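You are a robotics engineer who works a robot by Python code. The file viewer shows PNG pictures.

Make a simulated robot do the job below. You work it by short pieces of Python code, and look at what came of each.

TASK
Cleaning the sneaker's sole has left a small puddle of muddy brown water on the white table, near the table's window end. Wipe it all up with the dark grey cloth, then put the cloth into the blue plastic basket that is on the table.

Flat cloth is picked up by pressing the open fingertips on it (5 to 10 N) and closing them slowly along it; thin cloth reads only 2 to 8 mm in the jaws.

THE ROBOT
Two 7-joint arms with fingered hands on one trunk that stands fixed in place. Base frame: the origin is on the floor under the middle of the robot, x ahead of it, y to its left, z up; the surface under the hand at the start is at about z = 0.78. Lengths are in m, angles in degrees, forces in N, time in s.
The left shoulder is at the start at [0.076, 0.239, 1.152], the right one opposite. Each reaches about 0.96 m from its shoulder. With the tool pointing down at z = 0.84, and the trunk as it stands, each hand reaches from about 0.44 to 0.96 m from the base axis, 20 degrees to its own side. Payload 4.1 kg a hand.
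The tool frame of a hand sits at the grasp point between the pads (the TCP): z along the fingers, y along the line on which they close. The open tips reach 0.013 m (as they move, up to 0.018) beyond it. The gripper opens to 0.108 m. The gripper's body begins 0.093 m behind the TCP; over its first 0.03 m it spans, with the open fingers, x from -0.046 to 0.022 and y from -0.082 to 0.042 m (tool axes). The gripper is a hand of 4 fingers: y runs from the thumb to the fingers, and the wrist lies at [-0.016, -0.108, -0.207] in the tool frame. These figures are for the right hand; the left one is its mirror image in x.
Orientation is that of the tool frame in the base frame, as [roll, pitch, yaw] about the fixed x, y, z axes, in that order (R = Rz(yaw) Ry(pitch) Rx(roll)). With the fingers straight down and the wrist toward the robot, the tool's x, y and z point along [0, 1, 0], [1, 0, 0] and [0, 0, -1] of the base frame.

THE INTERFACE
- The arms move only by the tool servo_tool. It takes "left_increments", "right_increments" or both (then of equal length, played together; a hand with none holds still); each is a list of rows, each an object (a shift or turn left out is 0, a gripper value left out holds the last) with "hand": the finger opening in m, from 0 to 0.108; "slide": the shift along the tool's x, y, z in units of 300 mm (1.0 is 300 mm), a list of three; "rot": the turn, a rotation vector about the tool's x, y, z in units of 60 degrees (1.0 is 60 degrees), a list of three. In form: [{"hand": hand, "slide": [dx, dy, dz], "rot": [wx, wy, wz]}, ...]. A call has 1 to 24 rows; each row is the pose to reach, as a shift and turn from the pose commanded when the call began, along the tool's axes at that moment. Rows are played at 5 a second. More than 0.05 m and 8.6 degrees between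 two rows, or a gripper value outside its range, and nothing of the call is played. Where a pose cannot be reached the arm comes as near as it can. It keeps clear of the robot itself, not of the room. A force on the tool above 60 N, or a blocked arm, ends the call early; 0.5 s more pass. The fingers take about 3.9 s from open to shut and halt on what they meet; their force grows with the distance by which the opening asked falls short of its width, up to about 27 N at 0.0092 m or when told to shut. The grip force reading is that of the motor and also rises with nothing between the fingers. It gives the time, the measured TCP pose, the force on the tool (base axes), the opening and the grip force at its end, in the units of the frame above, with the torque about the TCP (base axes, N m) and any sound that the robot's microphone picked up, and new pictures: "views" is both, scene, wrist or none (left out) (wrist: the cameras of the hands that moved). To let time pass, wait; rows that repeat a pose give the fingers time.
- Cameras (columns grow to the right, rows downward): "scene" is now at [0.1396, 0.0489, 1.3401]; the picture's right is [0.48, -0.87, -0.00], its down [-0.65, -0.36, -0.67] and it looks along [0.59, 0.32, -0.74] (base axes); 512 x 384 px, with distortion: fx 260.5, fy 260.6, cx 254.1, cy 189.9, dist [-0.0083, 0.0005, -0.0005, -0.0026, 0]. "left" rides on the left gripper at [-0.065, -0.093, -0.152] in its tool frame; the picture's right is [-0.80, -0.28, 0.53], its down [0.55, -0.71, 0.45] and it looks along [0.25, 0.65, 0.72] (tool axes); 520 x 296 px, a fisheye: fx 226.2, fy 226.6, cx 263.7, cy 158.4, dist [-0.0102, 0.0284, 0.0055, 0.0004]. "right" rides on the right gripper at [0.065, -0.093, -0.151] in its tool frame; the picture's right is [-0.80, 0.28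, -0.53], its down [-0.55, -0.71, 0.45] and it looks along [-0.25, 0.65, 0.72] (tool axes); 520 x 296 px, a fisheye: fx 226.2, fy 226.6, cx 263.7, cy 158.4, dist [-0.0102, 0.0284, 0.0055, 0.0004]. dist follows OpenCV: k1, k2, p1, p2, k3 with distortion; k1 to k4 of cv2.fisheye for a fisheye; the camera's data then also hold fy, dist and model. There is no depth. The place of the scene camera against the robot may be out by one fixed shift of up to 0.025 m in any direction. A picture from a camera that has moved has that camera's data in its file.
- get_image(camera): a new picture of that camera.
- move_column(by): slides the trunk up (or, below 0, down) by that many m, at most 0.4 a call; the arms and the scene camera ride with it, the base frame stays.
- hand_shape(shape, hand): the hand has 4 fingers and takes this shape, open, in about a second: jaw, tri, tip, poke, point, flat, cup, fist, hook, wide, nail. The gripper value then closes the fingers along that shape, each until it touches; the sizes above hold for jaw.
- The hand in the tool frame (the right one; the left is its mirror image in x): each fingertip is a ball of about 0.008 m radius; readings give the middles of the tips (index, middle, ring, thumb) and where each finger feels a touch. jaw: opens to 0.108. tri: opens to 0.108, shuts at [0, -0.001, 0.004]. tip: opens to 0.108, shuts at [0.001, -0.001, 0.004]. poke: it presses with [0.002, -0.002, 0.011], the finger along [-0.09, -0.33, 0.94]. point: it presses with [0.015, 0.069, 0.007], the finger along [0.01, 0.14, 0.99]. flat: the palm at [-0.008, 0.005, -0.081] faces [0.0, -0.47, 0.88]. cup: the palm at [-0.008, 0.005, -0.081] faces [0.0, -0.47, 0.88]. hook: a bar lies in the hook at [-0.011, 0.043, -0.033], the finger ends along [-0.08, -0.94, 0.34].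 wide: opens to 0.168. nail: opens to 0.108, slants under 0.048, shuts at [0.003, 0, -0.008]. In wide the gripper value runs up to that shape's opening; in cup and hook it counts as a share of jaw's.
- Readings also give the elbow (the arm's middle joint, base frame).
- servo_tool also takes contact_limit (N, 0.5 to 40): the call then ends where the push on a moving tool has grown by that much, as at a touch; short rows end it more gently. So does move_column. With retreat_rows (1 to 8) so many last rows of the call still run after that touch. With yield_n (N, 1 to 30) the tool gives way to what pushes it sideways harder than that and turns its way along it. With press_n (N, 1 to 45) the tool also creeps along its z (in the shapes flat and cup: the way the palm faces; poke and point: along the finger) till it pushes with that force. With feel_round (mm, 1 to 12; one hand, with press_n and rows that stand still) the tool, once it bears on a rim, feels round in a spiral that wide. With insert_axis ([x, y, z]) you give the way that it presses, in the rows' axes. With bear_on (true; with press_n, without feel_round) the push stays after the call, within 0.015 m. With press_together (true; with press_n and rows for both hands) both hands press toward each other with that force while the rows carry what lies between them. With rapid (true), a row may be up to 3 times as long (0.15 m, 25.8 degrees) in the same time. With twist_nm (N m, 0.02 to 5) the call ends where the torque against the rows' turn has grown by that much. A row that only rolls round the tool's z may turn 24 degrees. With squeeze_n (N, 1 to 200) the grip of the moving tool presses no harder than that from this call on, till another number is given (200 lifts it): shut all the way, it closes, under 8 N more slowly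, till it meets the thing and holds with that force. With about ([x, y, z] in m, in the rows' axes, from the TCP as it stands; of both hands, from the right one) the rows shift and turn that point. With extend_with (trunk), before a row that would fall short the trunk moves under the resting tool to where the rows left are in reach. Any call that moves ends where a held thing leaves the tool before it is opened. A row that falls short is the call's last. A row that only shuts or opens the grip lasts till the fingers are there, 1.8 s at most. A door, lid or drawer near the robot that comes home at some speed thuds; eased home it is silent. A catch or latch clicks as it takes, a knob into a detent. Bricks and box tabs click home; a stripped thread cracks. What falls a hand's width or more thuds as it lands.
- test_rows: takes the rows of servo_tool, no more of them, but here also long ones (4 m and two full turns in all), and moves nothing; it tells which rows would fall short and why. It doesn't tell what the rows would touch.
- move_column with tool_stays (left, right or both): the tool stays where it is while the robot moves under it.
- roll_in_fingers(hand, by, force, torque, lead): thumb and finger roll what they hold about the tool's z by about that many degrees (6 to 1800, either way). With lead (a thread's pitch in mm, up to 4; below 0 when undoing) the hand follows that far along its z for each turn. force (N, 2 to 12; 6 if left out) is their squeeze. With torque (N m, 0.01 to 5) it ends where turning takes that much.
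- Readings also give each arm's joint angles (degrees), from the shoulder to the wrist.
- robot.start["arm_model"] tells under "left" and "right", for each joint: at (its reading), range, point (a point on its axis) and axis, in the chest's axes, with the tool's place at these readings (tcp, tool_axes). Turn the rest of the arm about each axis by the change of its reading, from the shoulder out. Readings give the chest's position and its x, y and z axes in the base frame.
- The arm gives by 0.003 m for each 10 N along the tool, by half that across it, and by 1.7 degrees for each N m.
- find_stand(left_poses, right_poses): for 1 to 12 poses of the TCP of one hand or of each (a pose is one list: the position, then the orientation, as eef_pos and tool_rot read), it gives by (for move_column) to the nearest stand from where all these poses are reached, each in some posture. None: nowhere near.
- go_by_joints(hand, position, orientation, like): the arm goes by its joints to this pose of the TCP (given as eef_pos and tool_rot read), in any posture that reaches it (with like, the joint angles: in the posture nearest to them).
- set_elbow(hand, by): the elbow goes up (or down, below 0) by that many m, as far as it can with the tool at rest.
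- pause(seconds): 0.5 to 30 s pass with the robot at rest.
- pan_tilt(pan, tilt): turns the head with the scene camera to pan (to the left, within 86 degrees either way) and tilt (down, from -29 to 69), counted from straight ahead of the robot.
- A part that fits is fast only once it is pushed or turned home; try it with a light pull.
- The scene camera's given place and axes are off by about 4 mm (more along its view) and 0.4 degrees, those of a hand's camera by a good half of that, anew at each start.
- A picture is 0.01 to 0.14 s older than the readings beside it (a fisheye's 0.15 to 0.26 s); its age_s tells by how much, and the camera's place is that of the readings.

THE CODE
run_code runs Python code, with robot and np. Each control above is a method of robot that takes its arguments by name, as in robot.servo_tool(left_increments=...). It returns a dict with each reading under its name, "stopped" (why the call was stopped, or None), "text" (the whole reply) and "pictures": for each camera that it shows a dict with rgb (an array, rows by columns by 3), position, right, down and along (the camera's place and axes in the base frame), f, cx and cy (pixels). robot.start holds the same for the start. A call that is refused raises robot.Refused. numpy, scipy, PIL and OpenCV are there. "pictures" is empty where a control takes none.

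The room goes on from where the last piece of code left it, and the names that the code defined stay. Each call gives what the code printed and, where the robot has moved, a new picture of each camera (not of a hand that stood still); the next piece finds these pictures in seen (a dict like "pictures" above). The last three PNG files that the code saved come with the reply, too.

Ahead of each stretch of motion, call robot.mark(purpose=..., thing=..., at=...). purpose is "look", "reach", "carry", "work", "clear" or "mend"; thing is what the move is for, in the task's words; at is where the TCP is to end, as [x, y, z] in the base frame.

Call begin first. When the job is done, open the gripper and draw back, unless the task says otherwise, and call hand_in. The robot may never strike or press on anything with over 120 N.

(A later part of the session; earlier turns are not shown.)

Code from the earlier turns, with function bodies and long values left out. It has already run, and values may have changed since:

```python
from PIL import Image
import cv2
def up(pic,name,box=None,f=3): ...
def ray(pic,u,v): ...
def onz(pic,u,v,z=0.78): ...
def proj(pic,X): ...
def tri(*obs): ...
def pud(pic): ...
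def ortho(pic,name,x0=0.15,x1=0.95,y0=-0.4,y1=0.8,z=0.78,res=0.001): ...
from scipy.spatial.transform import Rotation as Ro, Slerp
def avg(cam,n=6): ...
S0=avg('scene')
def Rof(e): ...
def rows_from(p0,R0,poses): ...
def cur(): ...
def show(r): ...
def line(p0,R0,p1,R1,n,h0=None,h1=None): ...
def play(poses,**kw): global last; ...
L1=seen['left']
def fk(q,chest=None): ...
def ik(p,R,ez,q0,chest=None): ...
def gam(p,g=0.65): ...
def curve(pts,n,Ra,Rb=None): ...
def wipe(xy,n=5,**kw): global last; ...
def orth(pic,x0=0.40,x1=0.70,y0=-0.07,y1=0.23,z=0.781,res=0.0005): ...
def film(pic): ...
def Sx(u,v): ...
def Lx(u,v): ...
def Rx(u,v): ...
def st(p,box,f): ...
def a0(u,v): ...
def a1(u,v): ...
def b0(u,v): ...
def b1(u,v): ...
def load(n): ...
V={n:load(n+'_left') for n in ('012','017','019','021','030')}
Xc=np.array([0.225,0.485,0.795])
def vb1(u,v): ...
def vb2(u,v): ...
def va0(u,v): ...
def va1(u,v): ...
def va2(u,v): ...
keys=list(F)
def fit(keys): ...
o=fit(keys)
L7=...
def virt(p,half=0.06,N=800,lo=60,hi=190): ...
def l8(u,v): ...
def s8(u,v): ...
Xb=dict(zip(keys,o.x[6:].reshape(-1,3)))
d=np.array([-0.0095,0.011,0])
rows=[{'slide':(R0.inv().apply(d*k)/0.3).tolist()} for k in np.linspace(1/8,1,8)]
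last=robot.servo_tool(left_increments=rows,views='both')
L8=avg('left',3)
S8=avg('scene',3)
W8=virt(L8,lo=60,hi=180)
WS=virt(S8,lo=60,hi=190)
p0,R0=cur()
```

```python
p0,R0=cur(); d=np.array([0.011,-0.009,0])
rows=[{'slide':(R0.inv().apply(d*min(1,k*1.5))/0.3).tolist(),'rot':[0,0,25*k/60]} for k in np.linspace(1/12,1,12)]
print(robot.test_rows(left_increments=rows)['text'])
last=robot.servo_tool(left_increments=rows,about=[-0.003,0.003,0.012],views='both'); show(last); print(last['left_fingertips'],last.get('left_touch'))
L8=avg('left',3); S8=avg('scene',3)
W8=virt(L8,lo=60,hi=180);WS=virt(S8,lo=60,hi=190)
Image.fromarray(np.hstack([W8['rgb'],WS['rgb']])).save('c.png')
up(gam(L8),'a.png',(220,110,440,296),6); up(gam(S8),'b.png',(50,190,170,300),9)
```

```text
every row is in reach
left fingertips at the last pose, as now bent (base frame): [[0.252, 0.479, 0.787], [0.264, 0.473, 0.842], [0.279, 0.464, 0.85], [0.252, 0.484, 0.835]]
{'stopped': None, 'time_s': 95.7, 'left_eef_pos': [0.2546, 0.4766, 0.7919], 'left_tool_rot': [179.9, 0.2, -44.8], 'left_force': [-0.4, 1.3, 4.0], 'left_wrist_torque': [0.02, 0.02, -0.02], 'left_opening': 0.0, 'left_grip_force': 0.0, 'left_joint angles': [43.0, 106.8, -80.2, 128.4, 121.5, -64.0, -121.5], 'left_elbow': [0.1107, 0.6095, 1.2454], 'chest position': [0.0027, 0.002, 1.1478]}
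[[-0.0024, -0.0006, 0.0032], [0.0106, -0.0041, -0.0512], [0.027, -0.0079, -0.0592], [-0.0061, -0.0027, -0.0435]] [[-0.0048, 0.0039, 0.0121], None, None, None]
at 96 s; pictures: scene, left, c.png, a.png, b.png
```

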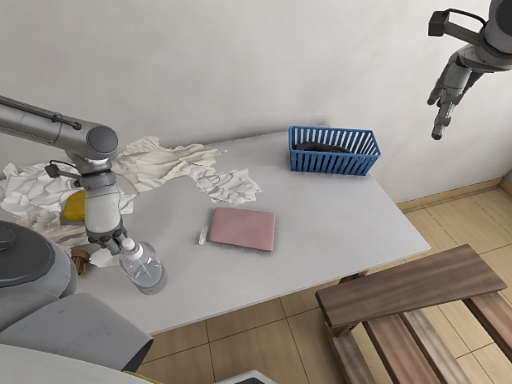

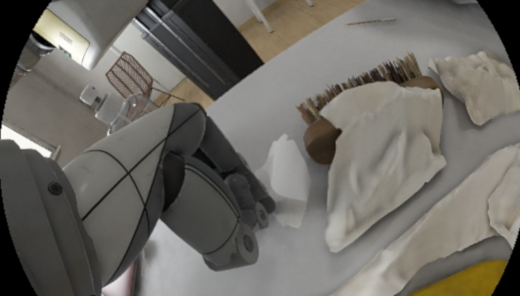

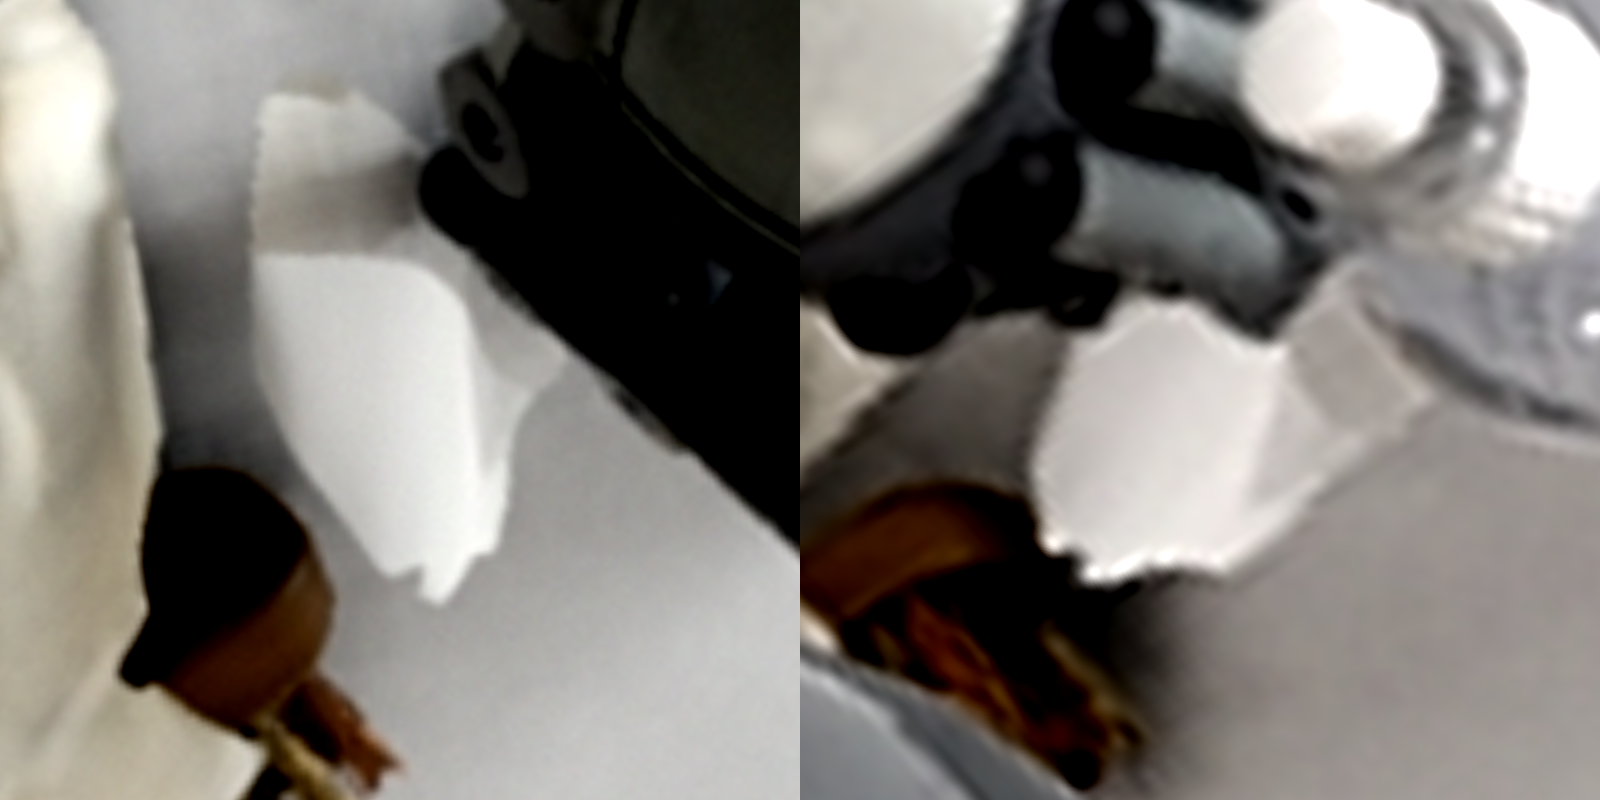

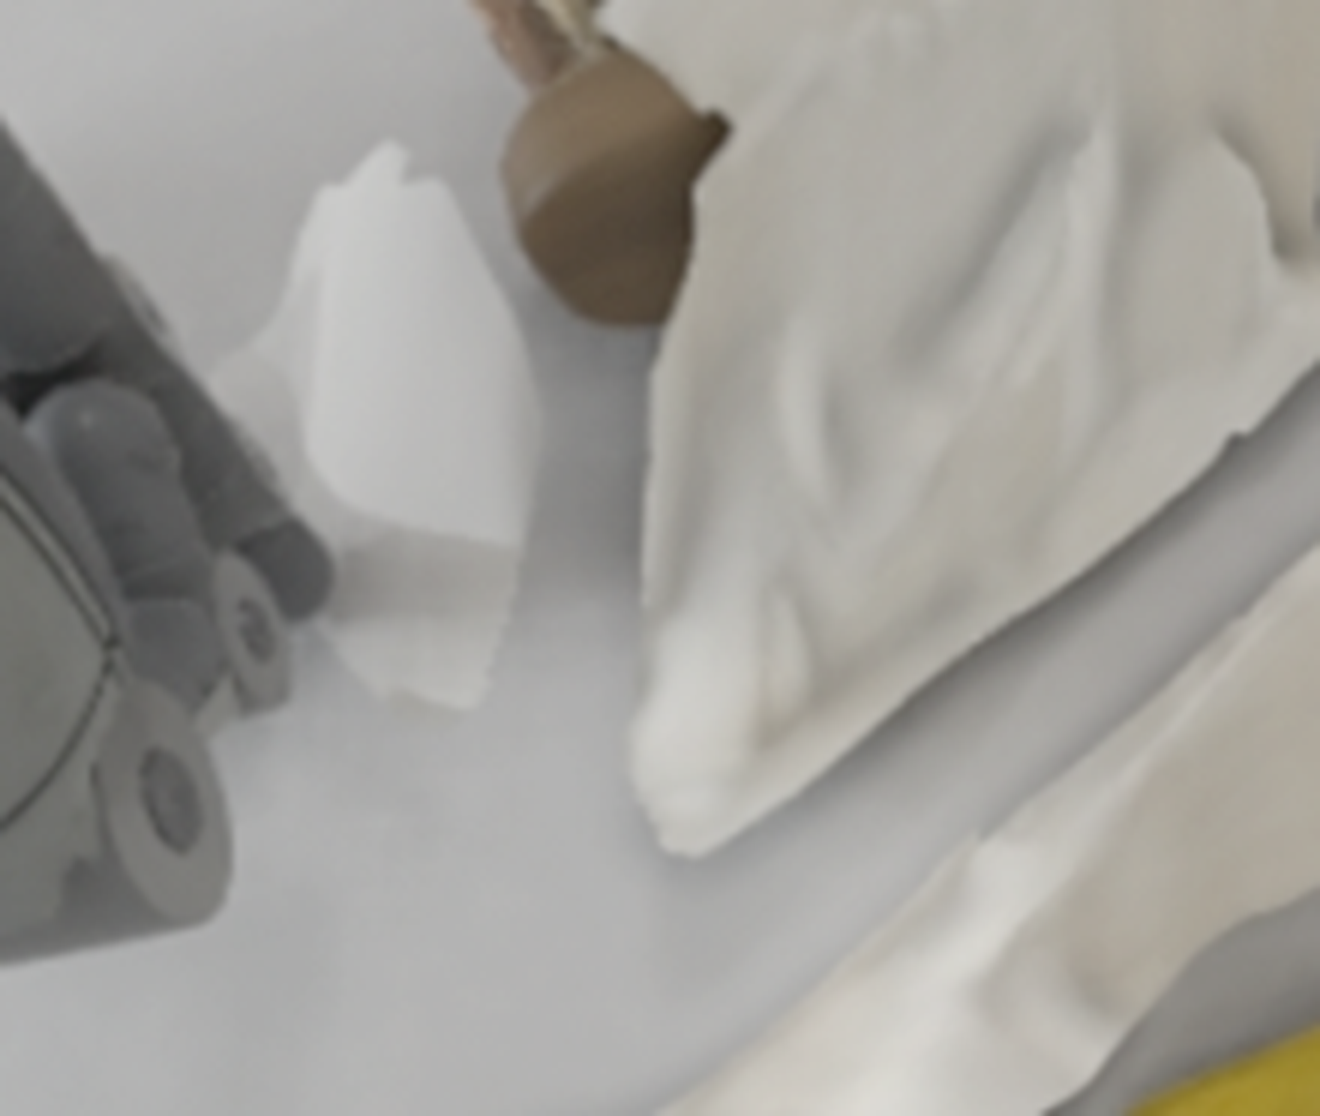

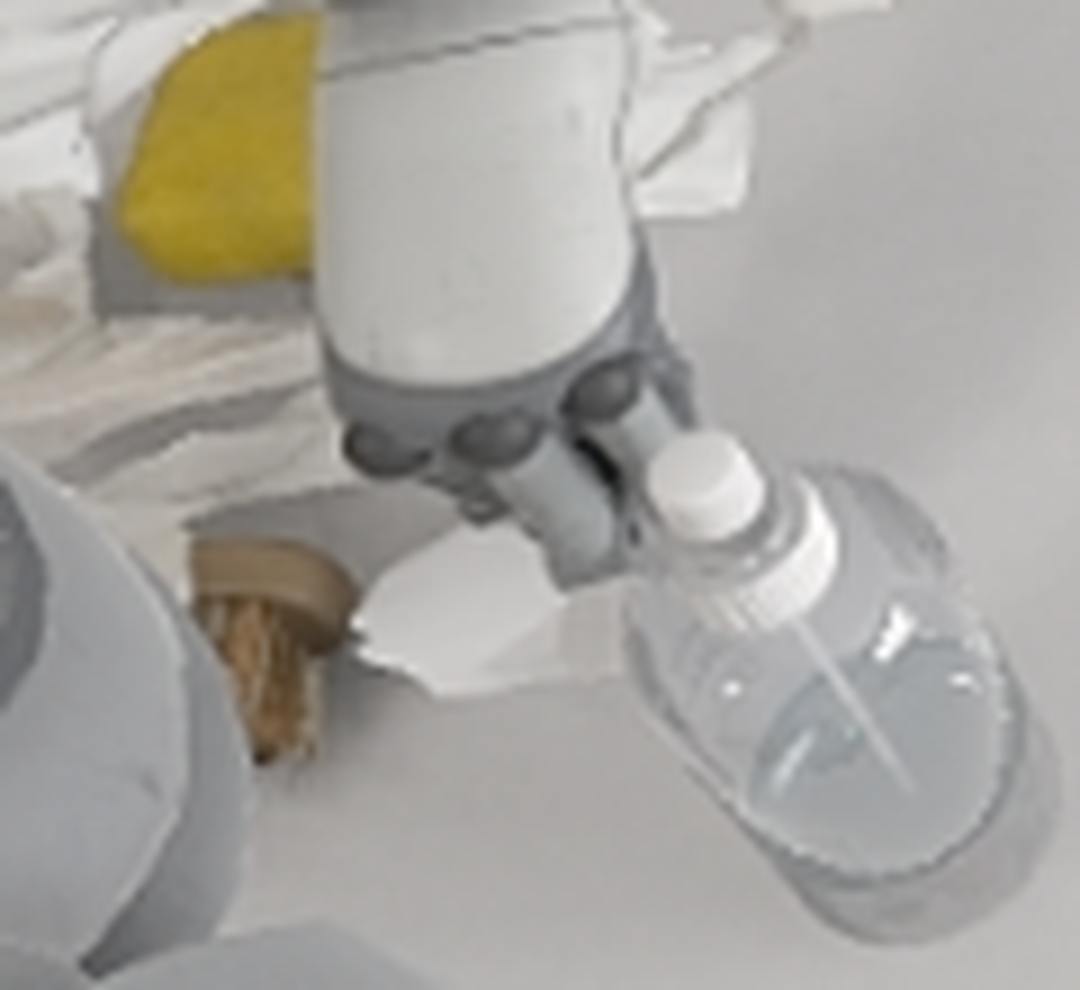

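```python
Y={}
for n,obs in {'notch':[(W8,422,568),(WS,280,556)],'ntip':[(W8,436,604),(WS,290,584)],'corner':[(W8,495,552),(WS,425,574)],'concave':[(W8,522,412),(WS,548,448)],'nleft':[(W8,385,575),(WS,248,552)],'shoulder':[(W8,258,380),(WS,275,345)]}.items():
    X,e=tri(*obs); Y[n]=X; print(n,X,e,'to old',(Xb[n]-X).round(4) if n in Xb else '')
Y['tip']=onz(W8,290,80,z=0.784); print(Y['tip'])
ks=['notch','ntip','corner','concave','tip']
A_=np.array([Xb[k] for k in ks]);B_=np.array([Y[k] for k in ks])
Rk,rs=Ro.align_vectors(B_-B_.mean(0),A_-A_.mean(0)); print(Rk.as_rotvec(degrees=True),rs,B_.mean(0)-A_.mean(0))
p0,R0=cur(); pin=p0+R0.apply([-0.003,0.003,0.012]); print('pin',pin,'old place of pin',Rk.inv().apply(pin-B_.mean(0))+A_.mean(0))
ims=[]
for pic in (L1,V['030'],L8):
    im,XX,YY=orth(pic,0.16,0.29,0.44,0.55,0.812,0.0002); im=np.clip((im-30)/160,0,1)*255; im=im.astype(np.uint8).copy()
    for x in np.arange(0.17,0.29,0.01):
        r_=int(round((0.29-x)/0.0002)); cv2.line(im,(0,r_),(550,r_),(0,160,0),1); cv2.putText(im,'%.2f'%x,(2,r_-2),0,0.4,(255,60,60),1)
    for y in np.arange(0.45,0.55,0.01):
        c=int(round((0.55-y)/0.0002)); cv2.line(im,(c,0),(c,650),(0,160,0),1); cv2.putText(im,'%.2f'%y,(c+2,12),0,0.4,(255,60,60),1)
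    ims.append(im)
Image.fromarray(np.hstack(ims)).save('a.png')
```

```text
notch [0.2021 0.4888 0.8124] [0.0036, 0.0036] to old [-0.004   0.0137  0.0025]
ntip [0.1974 0.4857 0.8135] [0.0029, 0.0029] to old [-0.0048  0.0149  0.0035]
corner [0.2003 0.4686 0.8041] [0.0026, 0.0026] to old [-0.0122  0.0187  0.0011]
concave [0.22   0.4584 0.7917] [0.0018, 0.0018] to old [-0.019   0.0142  0.0022]
nleft [0.2022 0.495  0.8126] [0.0031, 0.0031] to old 
shoulder [0.231  0.5098 0.7972] [0.0024, 0.0024] to old 
[0.26806745 0.50566478 0.784     ]
[-6.33127197 -4.61919861 16.45971456] 0.005454973713182456 [ 0.00912223 -0.01240172 -0.00190061]
pin [0.25031293 0.47659982 0.7799158 ] old place of pin [0.2370108  0.48267545 0.77843326]
at 96 s; pictures: a.png
```

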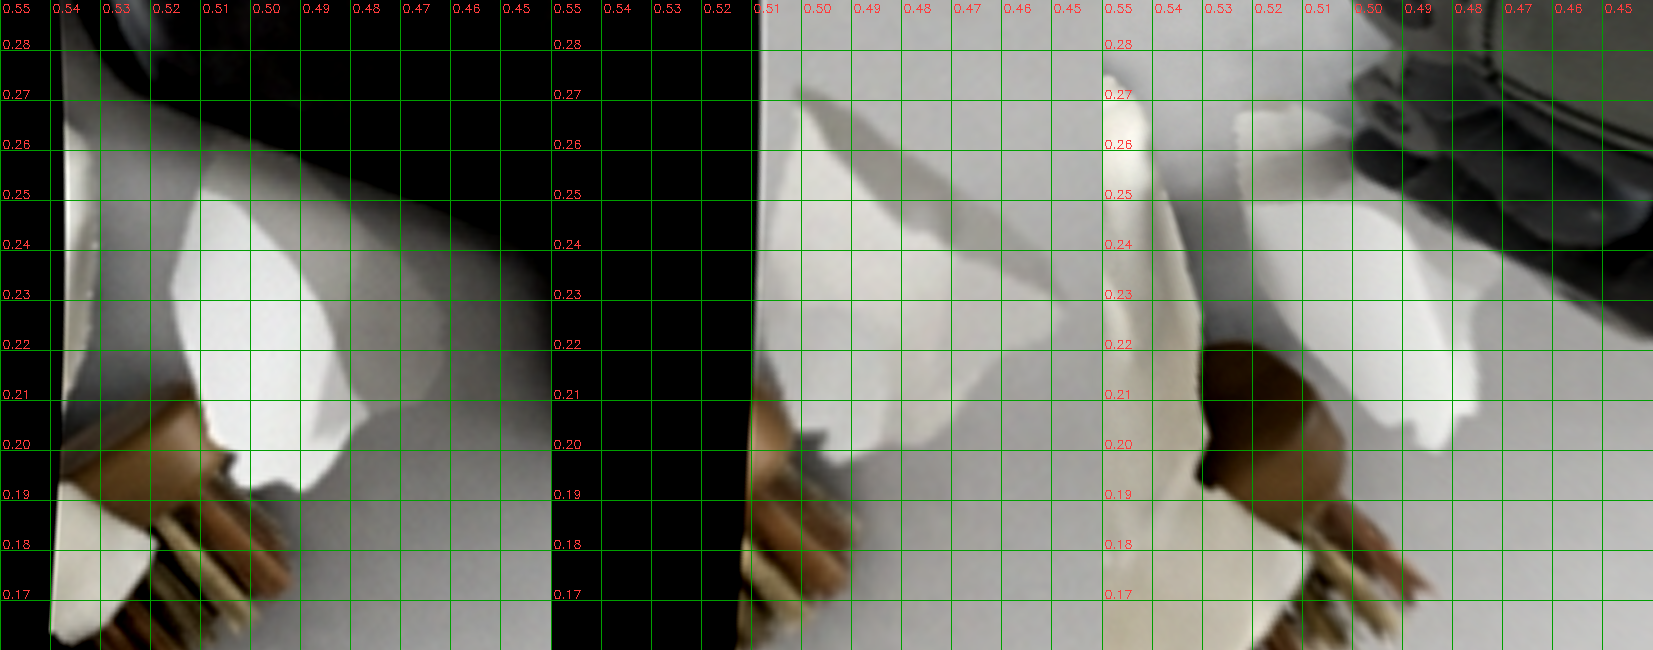

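```python
p0,R0=cur(); d=np.array([-0.0055,-0.002,0])
rows=[{'slide':(R0.inv().apply(d*k)/0.3).tolist(),'rot':[0,0,25*k/60]} for k in np.linspace(1/12,1,12)]
t=robot.test_rows(left_increments=rows)['text']; print(t)
if 'every row' in t:
    last=robot.servo_tool(left_increments=rows,about=[-0.003,0.003,0.012],views='both'); show(last); print(last['left_fingertips'],last.get('left_touch'))
    L8=avg('left',3); S8=avg('scene',3)
    W8=virt(L8,lo=40,hi=180);WS=virt(S8,lo=40,hi=190)
    Image.fromarray(np.hstack([W8['rgb'],WS['rgb']])).save('c.png')
    up(gam(L8),'a.png',(200,70,420,256),6); up(gam(S8),'b.png',(50,190,170,300),9)
```

```text
every row is in reach
left fingertips at the last pose, as now bent (base frame): [[0.249, 0.476, 0.788], [0.256, 0.466, 0.841], [0.266, 0.451, 0.849], [0.25, 0.481, 0.835]]
{'stopped': None, 'time_s': 98.3, 'left_eef_pos': [0.2495, 0.4716, 0.7931], 'left_tool_rot': [-179.9, 0.1, -69.9], 'left_force': [0.3, 0.1, 3.4], 'left_wrist_torque': [0.04, 0.0, -0.03], 'left_opening': 0.0, 'left_grip_force': 0.0, 'left_joint angles': [43.2, 103.4, -78.9, 134.1, 109.2, -73.7, -128.8], 'left_elbow': [0.1281, 0.613, 1.2308], 'chest position': [0.0028, 0.0018, 1.1478]}
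[[-0.0015, 0.0006, 0.0028], [0.0106, -0.0041, -0.0512], [0.027, -0.0079, -0.0592], [-0.0061, -0.0027, -0.0435]] [[-0.0048, 0.0041, 0.0125], None, None, None]
at 98 s; pictures: scene, left, c.png, a.png, b.png
```

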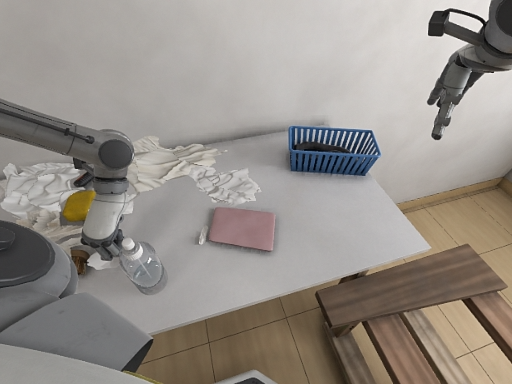

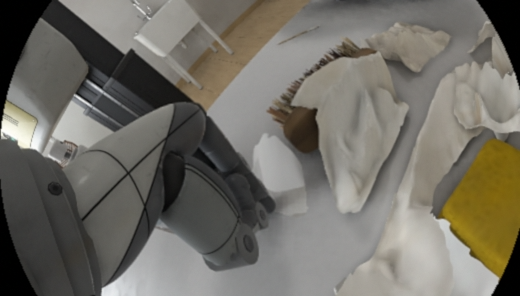

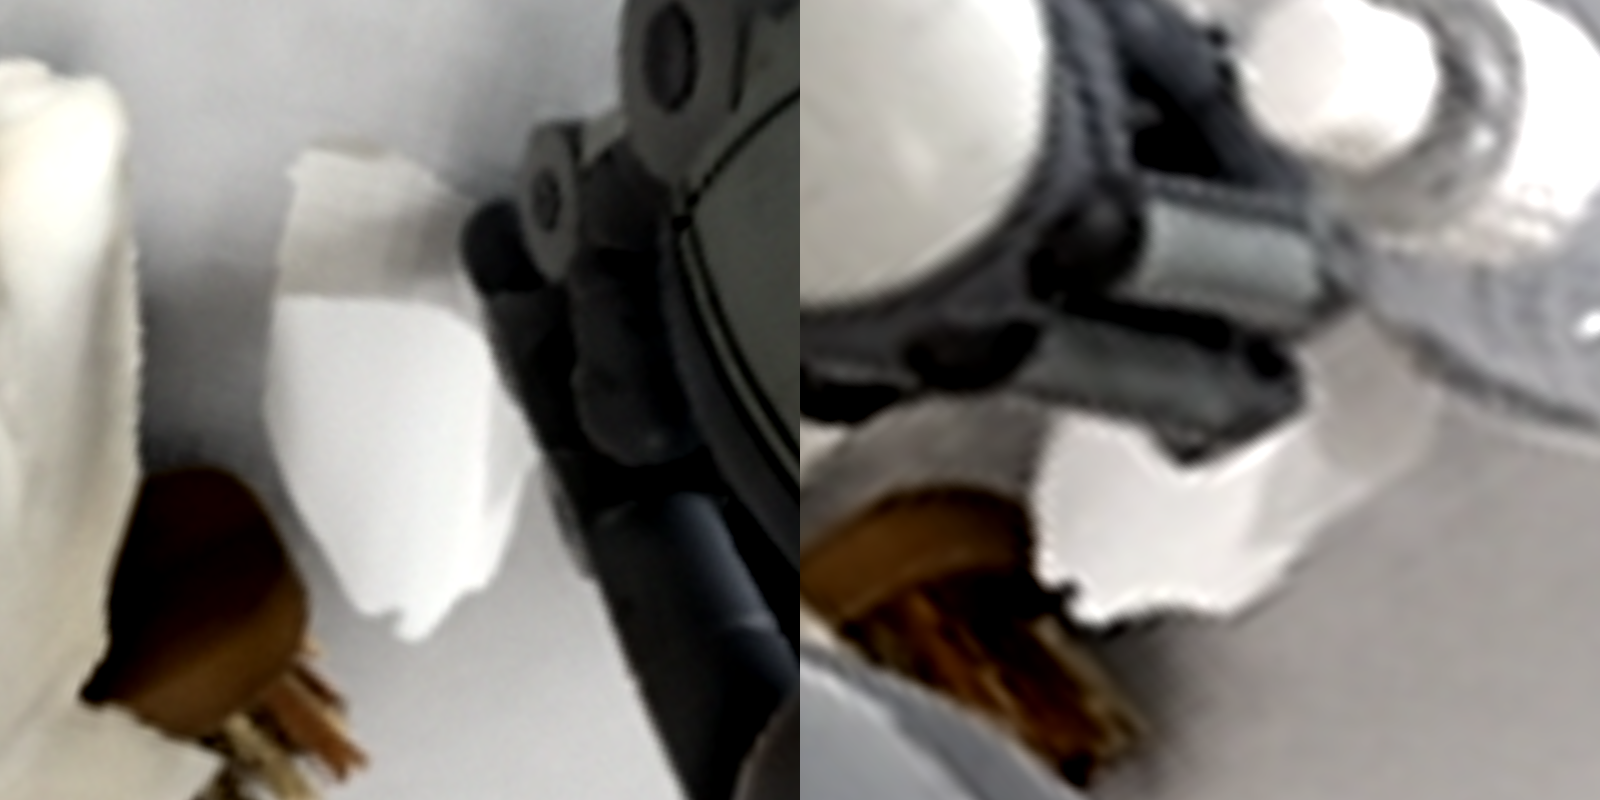

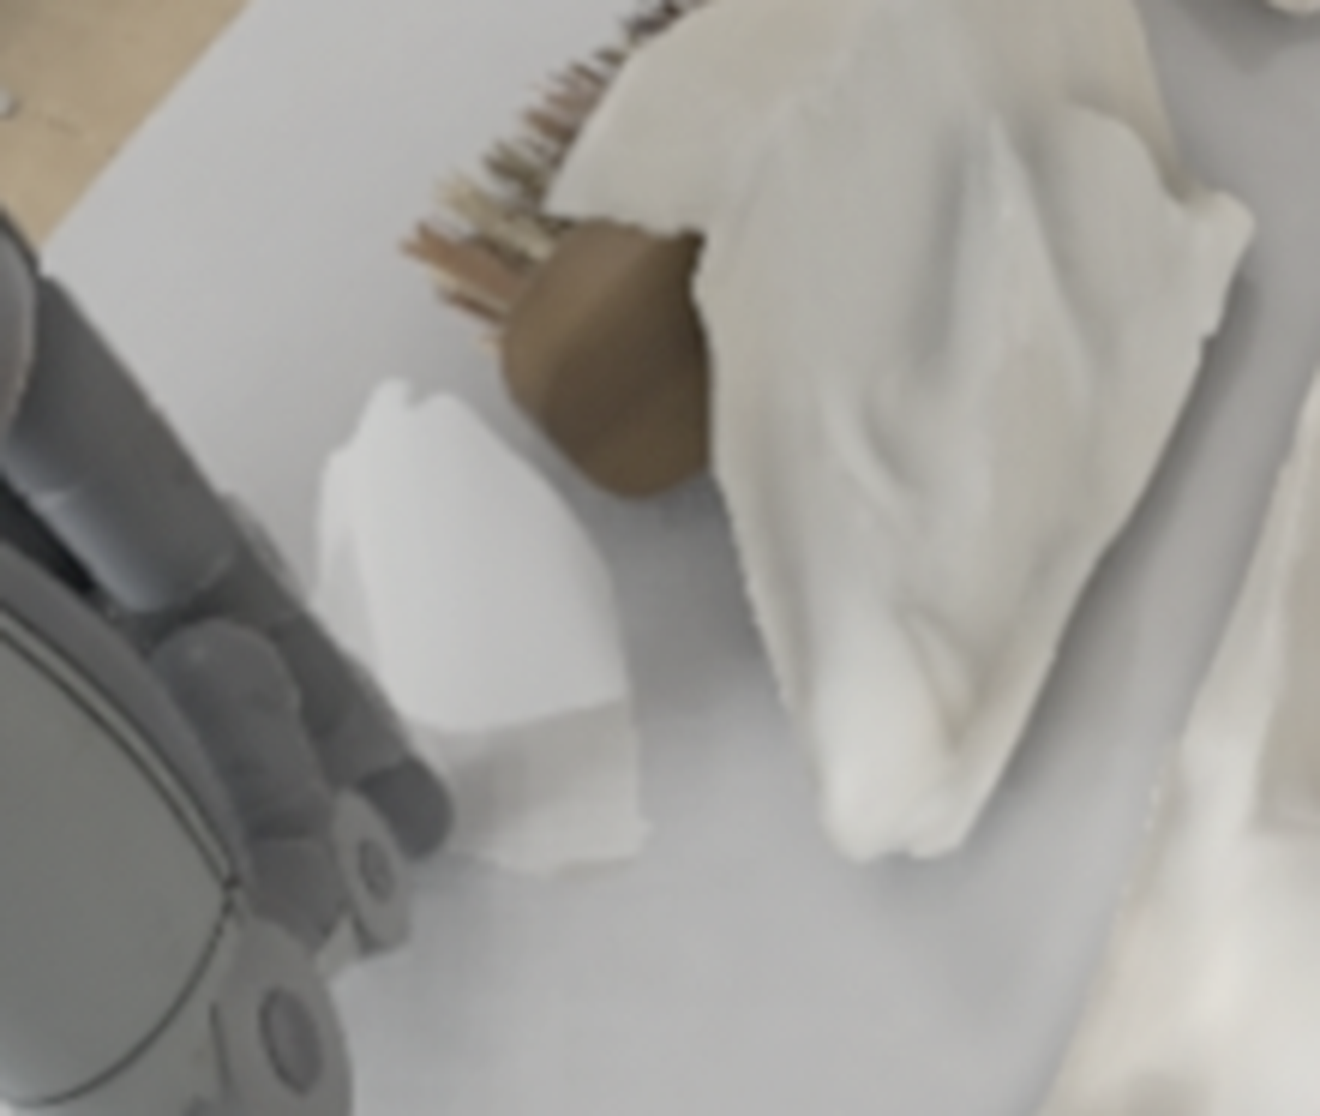

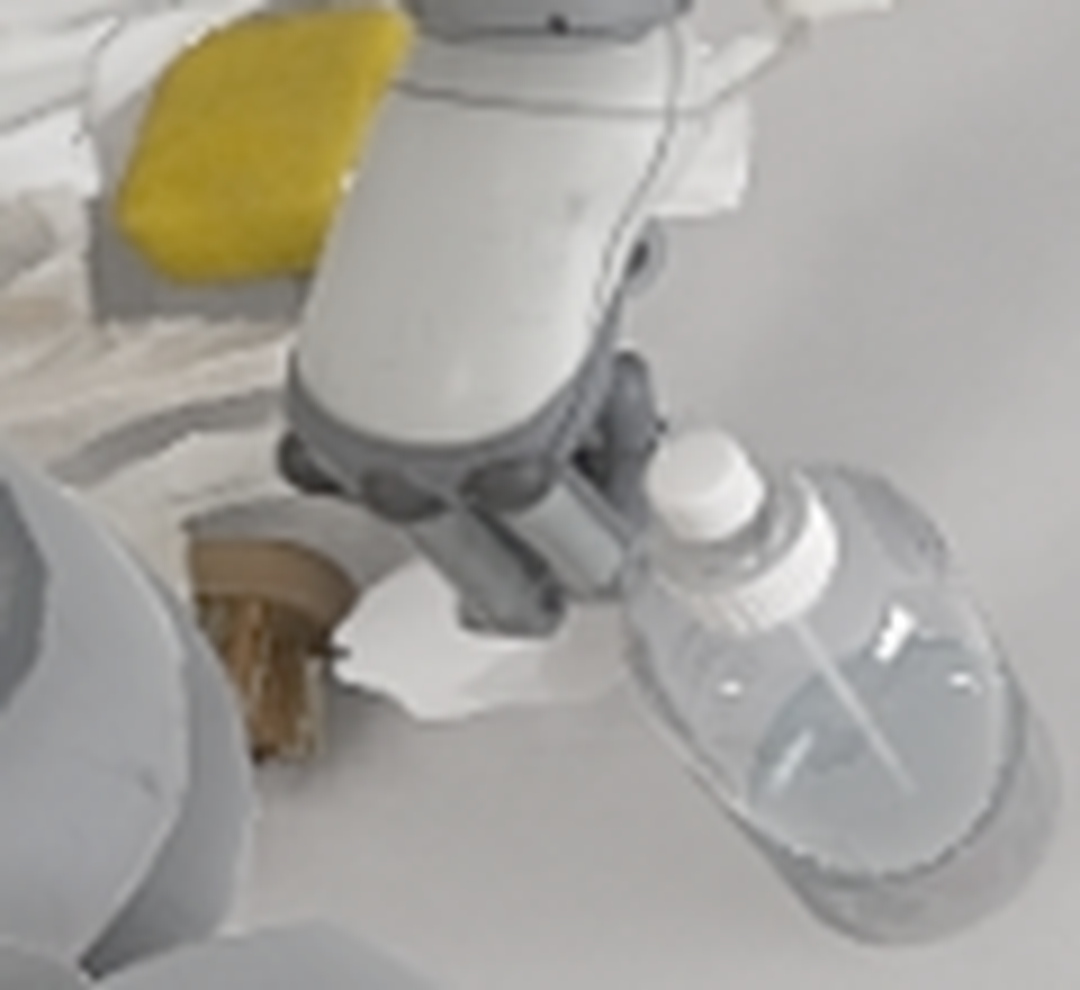

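```python
p0,R0=cur()
rows=[{'slide':[0,0,-z/0.3]} for z in (0.001,0.002,0.003,0.004,0.005,0.007,0.009,0.012,0.015,0.019,0.023,0.027)]
last=robot.servo_tool(left_increments=rows,views='both'); show(last); print(last['left_fingertips'],last.get('left_touch'))
def look():
    global L8,S8,W8,WS
    L8=avg('left',3); S8=avg('scene',3)
    W8=virt(L8,lo=40,hi=180);WS=virt(S8,lo=40,hi=190)
    Image.fromarray(np.hstack([W8['rgb'],WS['rgb']])).save('c.png')
    up(gam(L8),'a.png',(200,70,420,256),6)
look()
```

```text
{'stopped': None, 'time_s': 101.0, 'left_eef_pos': [0.2497, 0.4713, 0.8191], 'left_tool_rot': [-179.9, 0.1, -69.9], 'left_force': [-0.2, 0.7, -0.4], 'left_wrist_torque': [-0.03, 0.01, 0.02], 'left_opening': 0.0, 'left_grip_force': 0.1, 'left_joint angles': [45.0, 106.3, -76.9, 135.7, 112.3, -76.1, -129.0], 'left_elbow': [0.1181, 0.6108, 1.2466], 'chest position': [0.0028, 0.002, 1.1478]}
[[-0.0015, 0.0006, 0.0028], [0.0106, -0.0041, -0.0512], [0.027, -0.0079, -0.0592], [-0.0061, -0.0027, -0.0435]] None
at 101 s; pictures: scene, left, c.png, a.png
```

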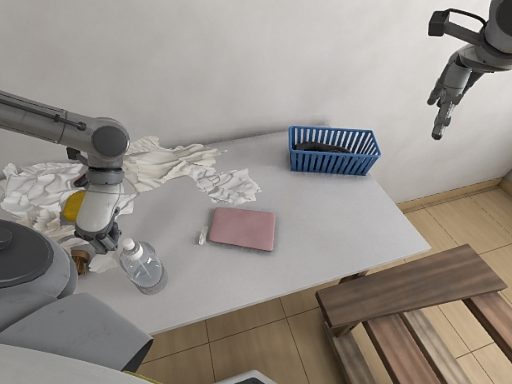

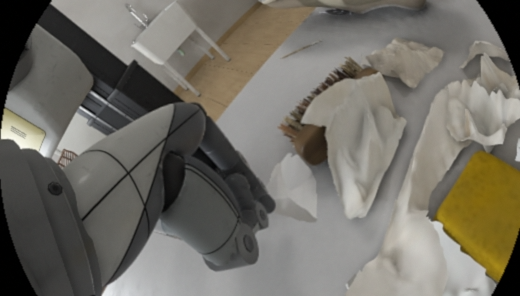

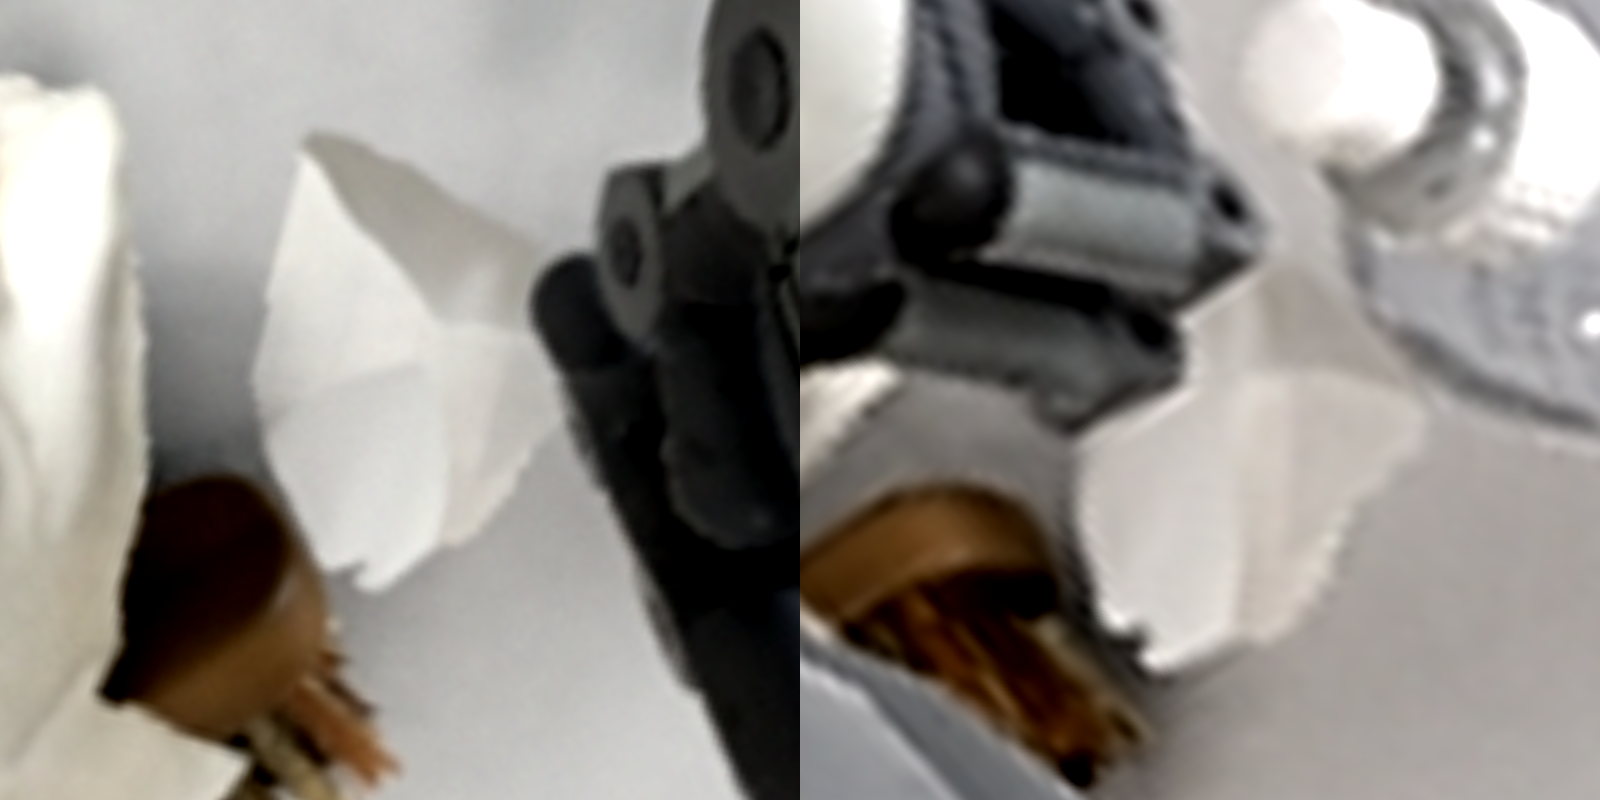

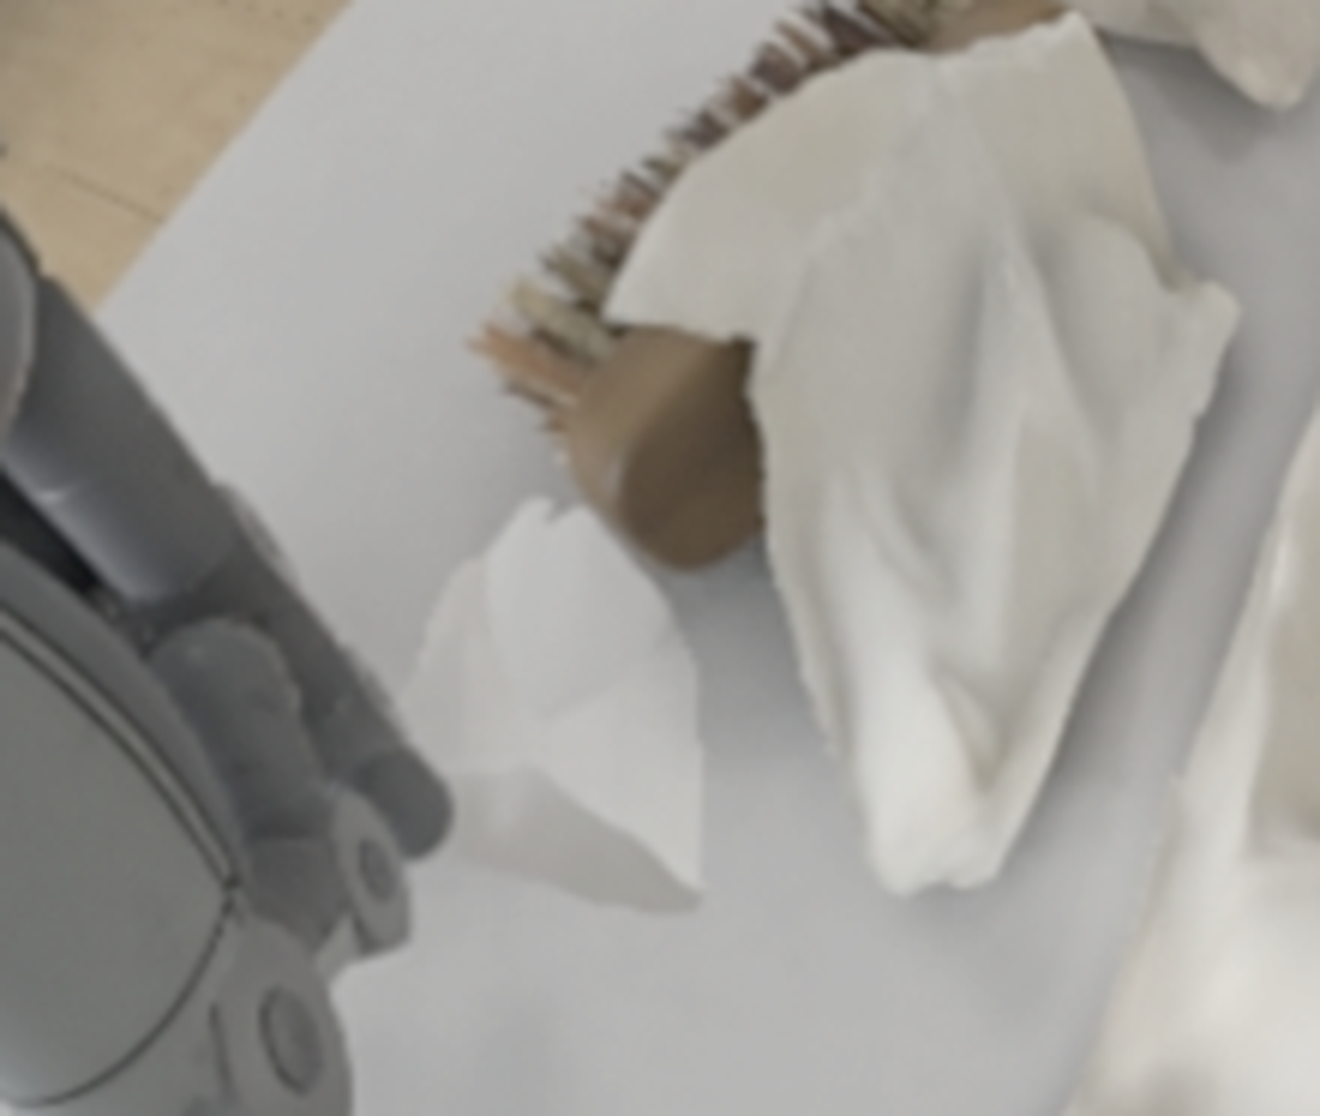

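```python
Y={}
for n,obs in {'notch':[(W8,365,562),(WS,346,638)],'ntip':[(W8,370,592),(WS,356,670)],'corner':[(W8,463,545),(WS,470,642)]}.items():
    X,e=tri(*obs); Y[n]=X; print(n,X,e)
M={'notch':[0.1979,0.4968,0.7945],'ntip':[0.1931,0.4948,0.7938],'corner':[0.1952,0.4777,0.7883],'tip':[0.2706,0.5033,0.7961],'edge':[0.2501,0.4707,0.8003],'right':[0.2272,0.4491,0.7965],'right2':[0.2348,0.4527,0.8024],'crease':[0.2356,0.4708,0.7909]}
ob={'notch':(365,562),'ntip':(370,592),'corner':(463,545),'tip':(305,138)}
A_=np.array([M[k] for k in ob]);B_=np.array([onz(W8,*ob[k],z=M[k][2]) for k in ob]); print(B_.round(4))
a=(A_-A_.mean(0))[:,:2];b=(B_-B_.mean(0))[:,:2]
th=np.arctan2((a[:,0]*b[:,1]-a[:,1]*b[:,0]).sum(),(a*b).sum()); print('yaw vs flat pose',np.degrees(th))
now={k:Ro.from_euler('z',th).apply(np.array(v)-A_.mean(0))+B_.mean(0) for k,v in M.items()}
Rf=Ro.from_rotvec(o.x[:3])
for k in M: print(k,now[k].round(4),'old',(Rf.inv().apply(np.array(M[k])-Xc-o.x[3:6])+Xc).round(4))
print('right by scene',onz(WS,622,410,0.7965).round(4),'before',onz(*va2(1652,940),0.7965).round(4))
p0,R0=cur(); print('ball',p0+R0.apply(last['left_fingertips'][0]))
```

```text
notch [0.1921 0.4873 0.7954] [0.0042, 0.0042]
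ntip [0.1869 0.4852 0.7954] [0.0036, 0.0036]
corner [0.1923 0.4681 0.791 ] [0.0035, 0.0035]
[[0.1958 0.4855 0.7945]
 [0.1895 0.4833 0.7938]
 [0.1941 0.4655 0.7883]
 [0.2644 0.5061 0.7961]]
yaw vs flat pose 10.953840780082508
notch [0.1943 0.4856 0.7945] old [0.1978 0.5028 0.8142]
ntip [0.1899 0.4827 0.7938] old [0.1929 0.5012 0.8154]
corner [0.1952 0.4663 0.7883] old [0.1894 0.4866 0.8053]
tip [0.2644 0.5058 0.7961] old [0.2637 0.5066 0.7831]
edge [0.2505 0.4699 0.8003] old [0.242  0.4749 0.7877]
right [0.2321 0.4443 0.7965] old [0.2165 0.4561 0.7896]
right2 [0.2389 0.4493 0.8024] old [0.2264 0.4575 0.7919]
crease [0.2362 0.4672 0.7909] old [0.2251 0.4783 0.7866]
right by scene [0.2233 0.4428 0.7965] before [0.217  0.4455 0.7965]
ball [0.24862396 0.47250871 0.81630158]
at 101 s; pictures: none, as the robot has not moved
```

```python
p0,R0=cur(); tipv=np.array(last['left_fingertips'][0]); b0_=p0+R0.apply(tipv)
RT=Ro.from_euler('x',-10,degrees=True)*Rof([180,0,-65])
robot.mark(purpose='mend',thing='paper scrap that lay against the dark grey cloth',at=[0.229,0.467,0.793])
U2=np.array([0.93,-0.37,0]); b1_=np.array([0.241,0.4585,0.8145])
poses=[(b-R.apply(tipv),R) for b,R,_ in line(b0_,R0,b1_,RT,6)]
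for z in (0.811,0.808,0.805,0.802,0.799,0.797,0.795,0.793,0.791,0.789,0.787,0.786):
    b=np.array([b1_[0],b1_[1],z])+U2*0.002*np.clip((0.809-z)/0.012,0,1); poses.append((b-RT.apply(tipv),RT))
t=robot.test_rows(left_increments=rows_from(p0,R0,poses))['text']; print(t)
if 'every row' in t:
    r=play(poses,contact_limit=2); print(last['left_fingertips'],last.get('left_touch'))
    if last['left_eef_pos'][2]<0.797:
        p0,R0=cur(); d=np.array([-0.012,0.009,0])
        rows=[{'slide':(R0.inv().apply(d*k)/0.3).tolist()} for k in np.linspace(1/8,1,8)]
        last=robot.servo_tool(left_increments=rows); show(last); print(last['left_fingertips'],last.get('left_touch'))
    look()
```

```text
every row is in reach
left fingertips at the last pose, as now bent (base frame): [[0.242, 0.459, 0.784], [0.251, 0.46, 0.839], [0.262, 0.447, 0.849], [0.243, 0.472, 0.83]]
{'stopped': "stopped in row 17 (left hand): the force on the tool changed by as much as was asked; the commanded pose now lies on the row's line, as far along as the tool got", 'time_s': 104.9, 'left_eef_pos': [0.2438, 0.4587, 0.7931], 'left_tool_rot': [175.9, -8.9, -64.9], 'left_force': [0.2, -0.5, 1.6], 'left_wrist_torque': [0.01, 0.02, 0.03], 'left_opening': 0.0, 'left_grip_force': 0.2, 'left_joint angles': [41.8, 104.8, -78.4, 129.7, 120.9, -70.6, -139.6], 'left_elbow': [0.1212, 0.6101, 1.2383], 'chest position': [0.0029, 0.0021, 1.1478]}
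[[-0.0008, 0.0021, 0.0036], [0.0106, -0.0041, -0.0512], [0.027, -0.0079, -0.0592], [-0.0061, -0.0027, -0.0435]] [[-0.0051, 0.0066, 0.0124], None, None, None]
{'stopped': None, 'time_s': 107.0, 'left_eef_pos': [0.2313, 0.4663, 0.7929], 'left_tool_rot': [175.9, -8.9, -64.8], 'left_force': [-0.5, -1.1, 0.2], 'left_wrist_torque': [0.01, -0.04, 0.02], 'left_opening': 0.0, 'left_grip_force': 0.1, 'left_joint angles': [40.7, 106.4, -79.0, 130.0, 120.8, -70.0, -141.6], 'left_elbow': [0.113, 0.6061, 1.246], 'chest position': [0.0029, 0.0021, 1.1478]}
[[-0.0033, 0.0003, 0.0032], [0.0106, -0.0041, -0.0512], [0.027, -0.0079, -0.0592], [-0.0061, -0.0027, -0.0435]] None
at 107 s; pictures: scene, left, c.png, a.png
```

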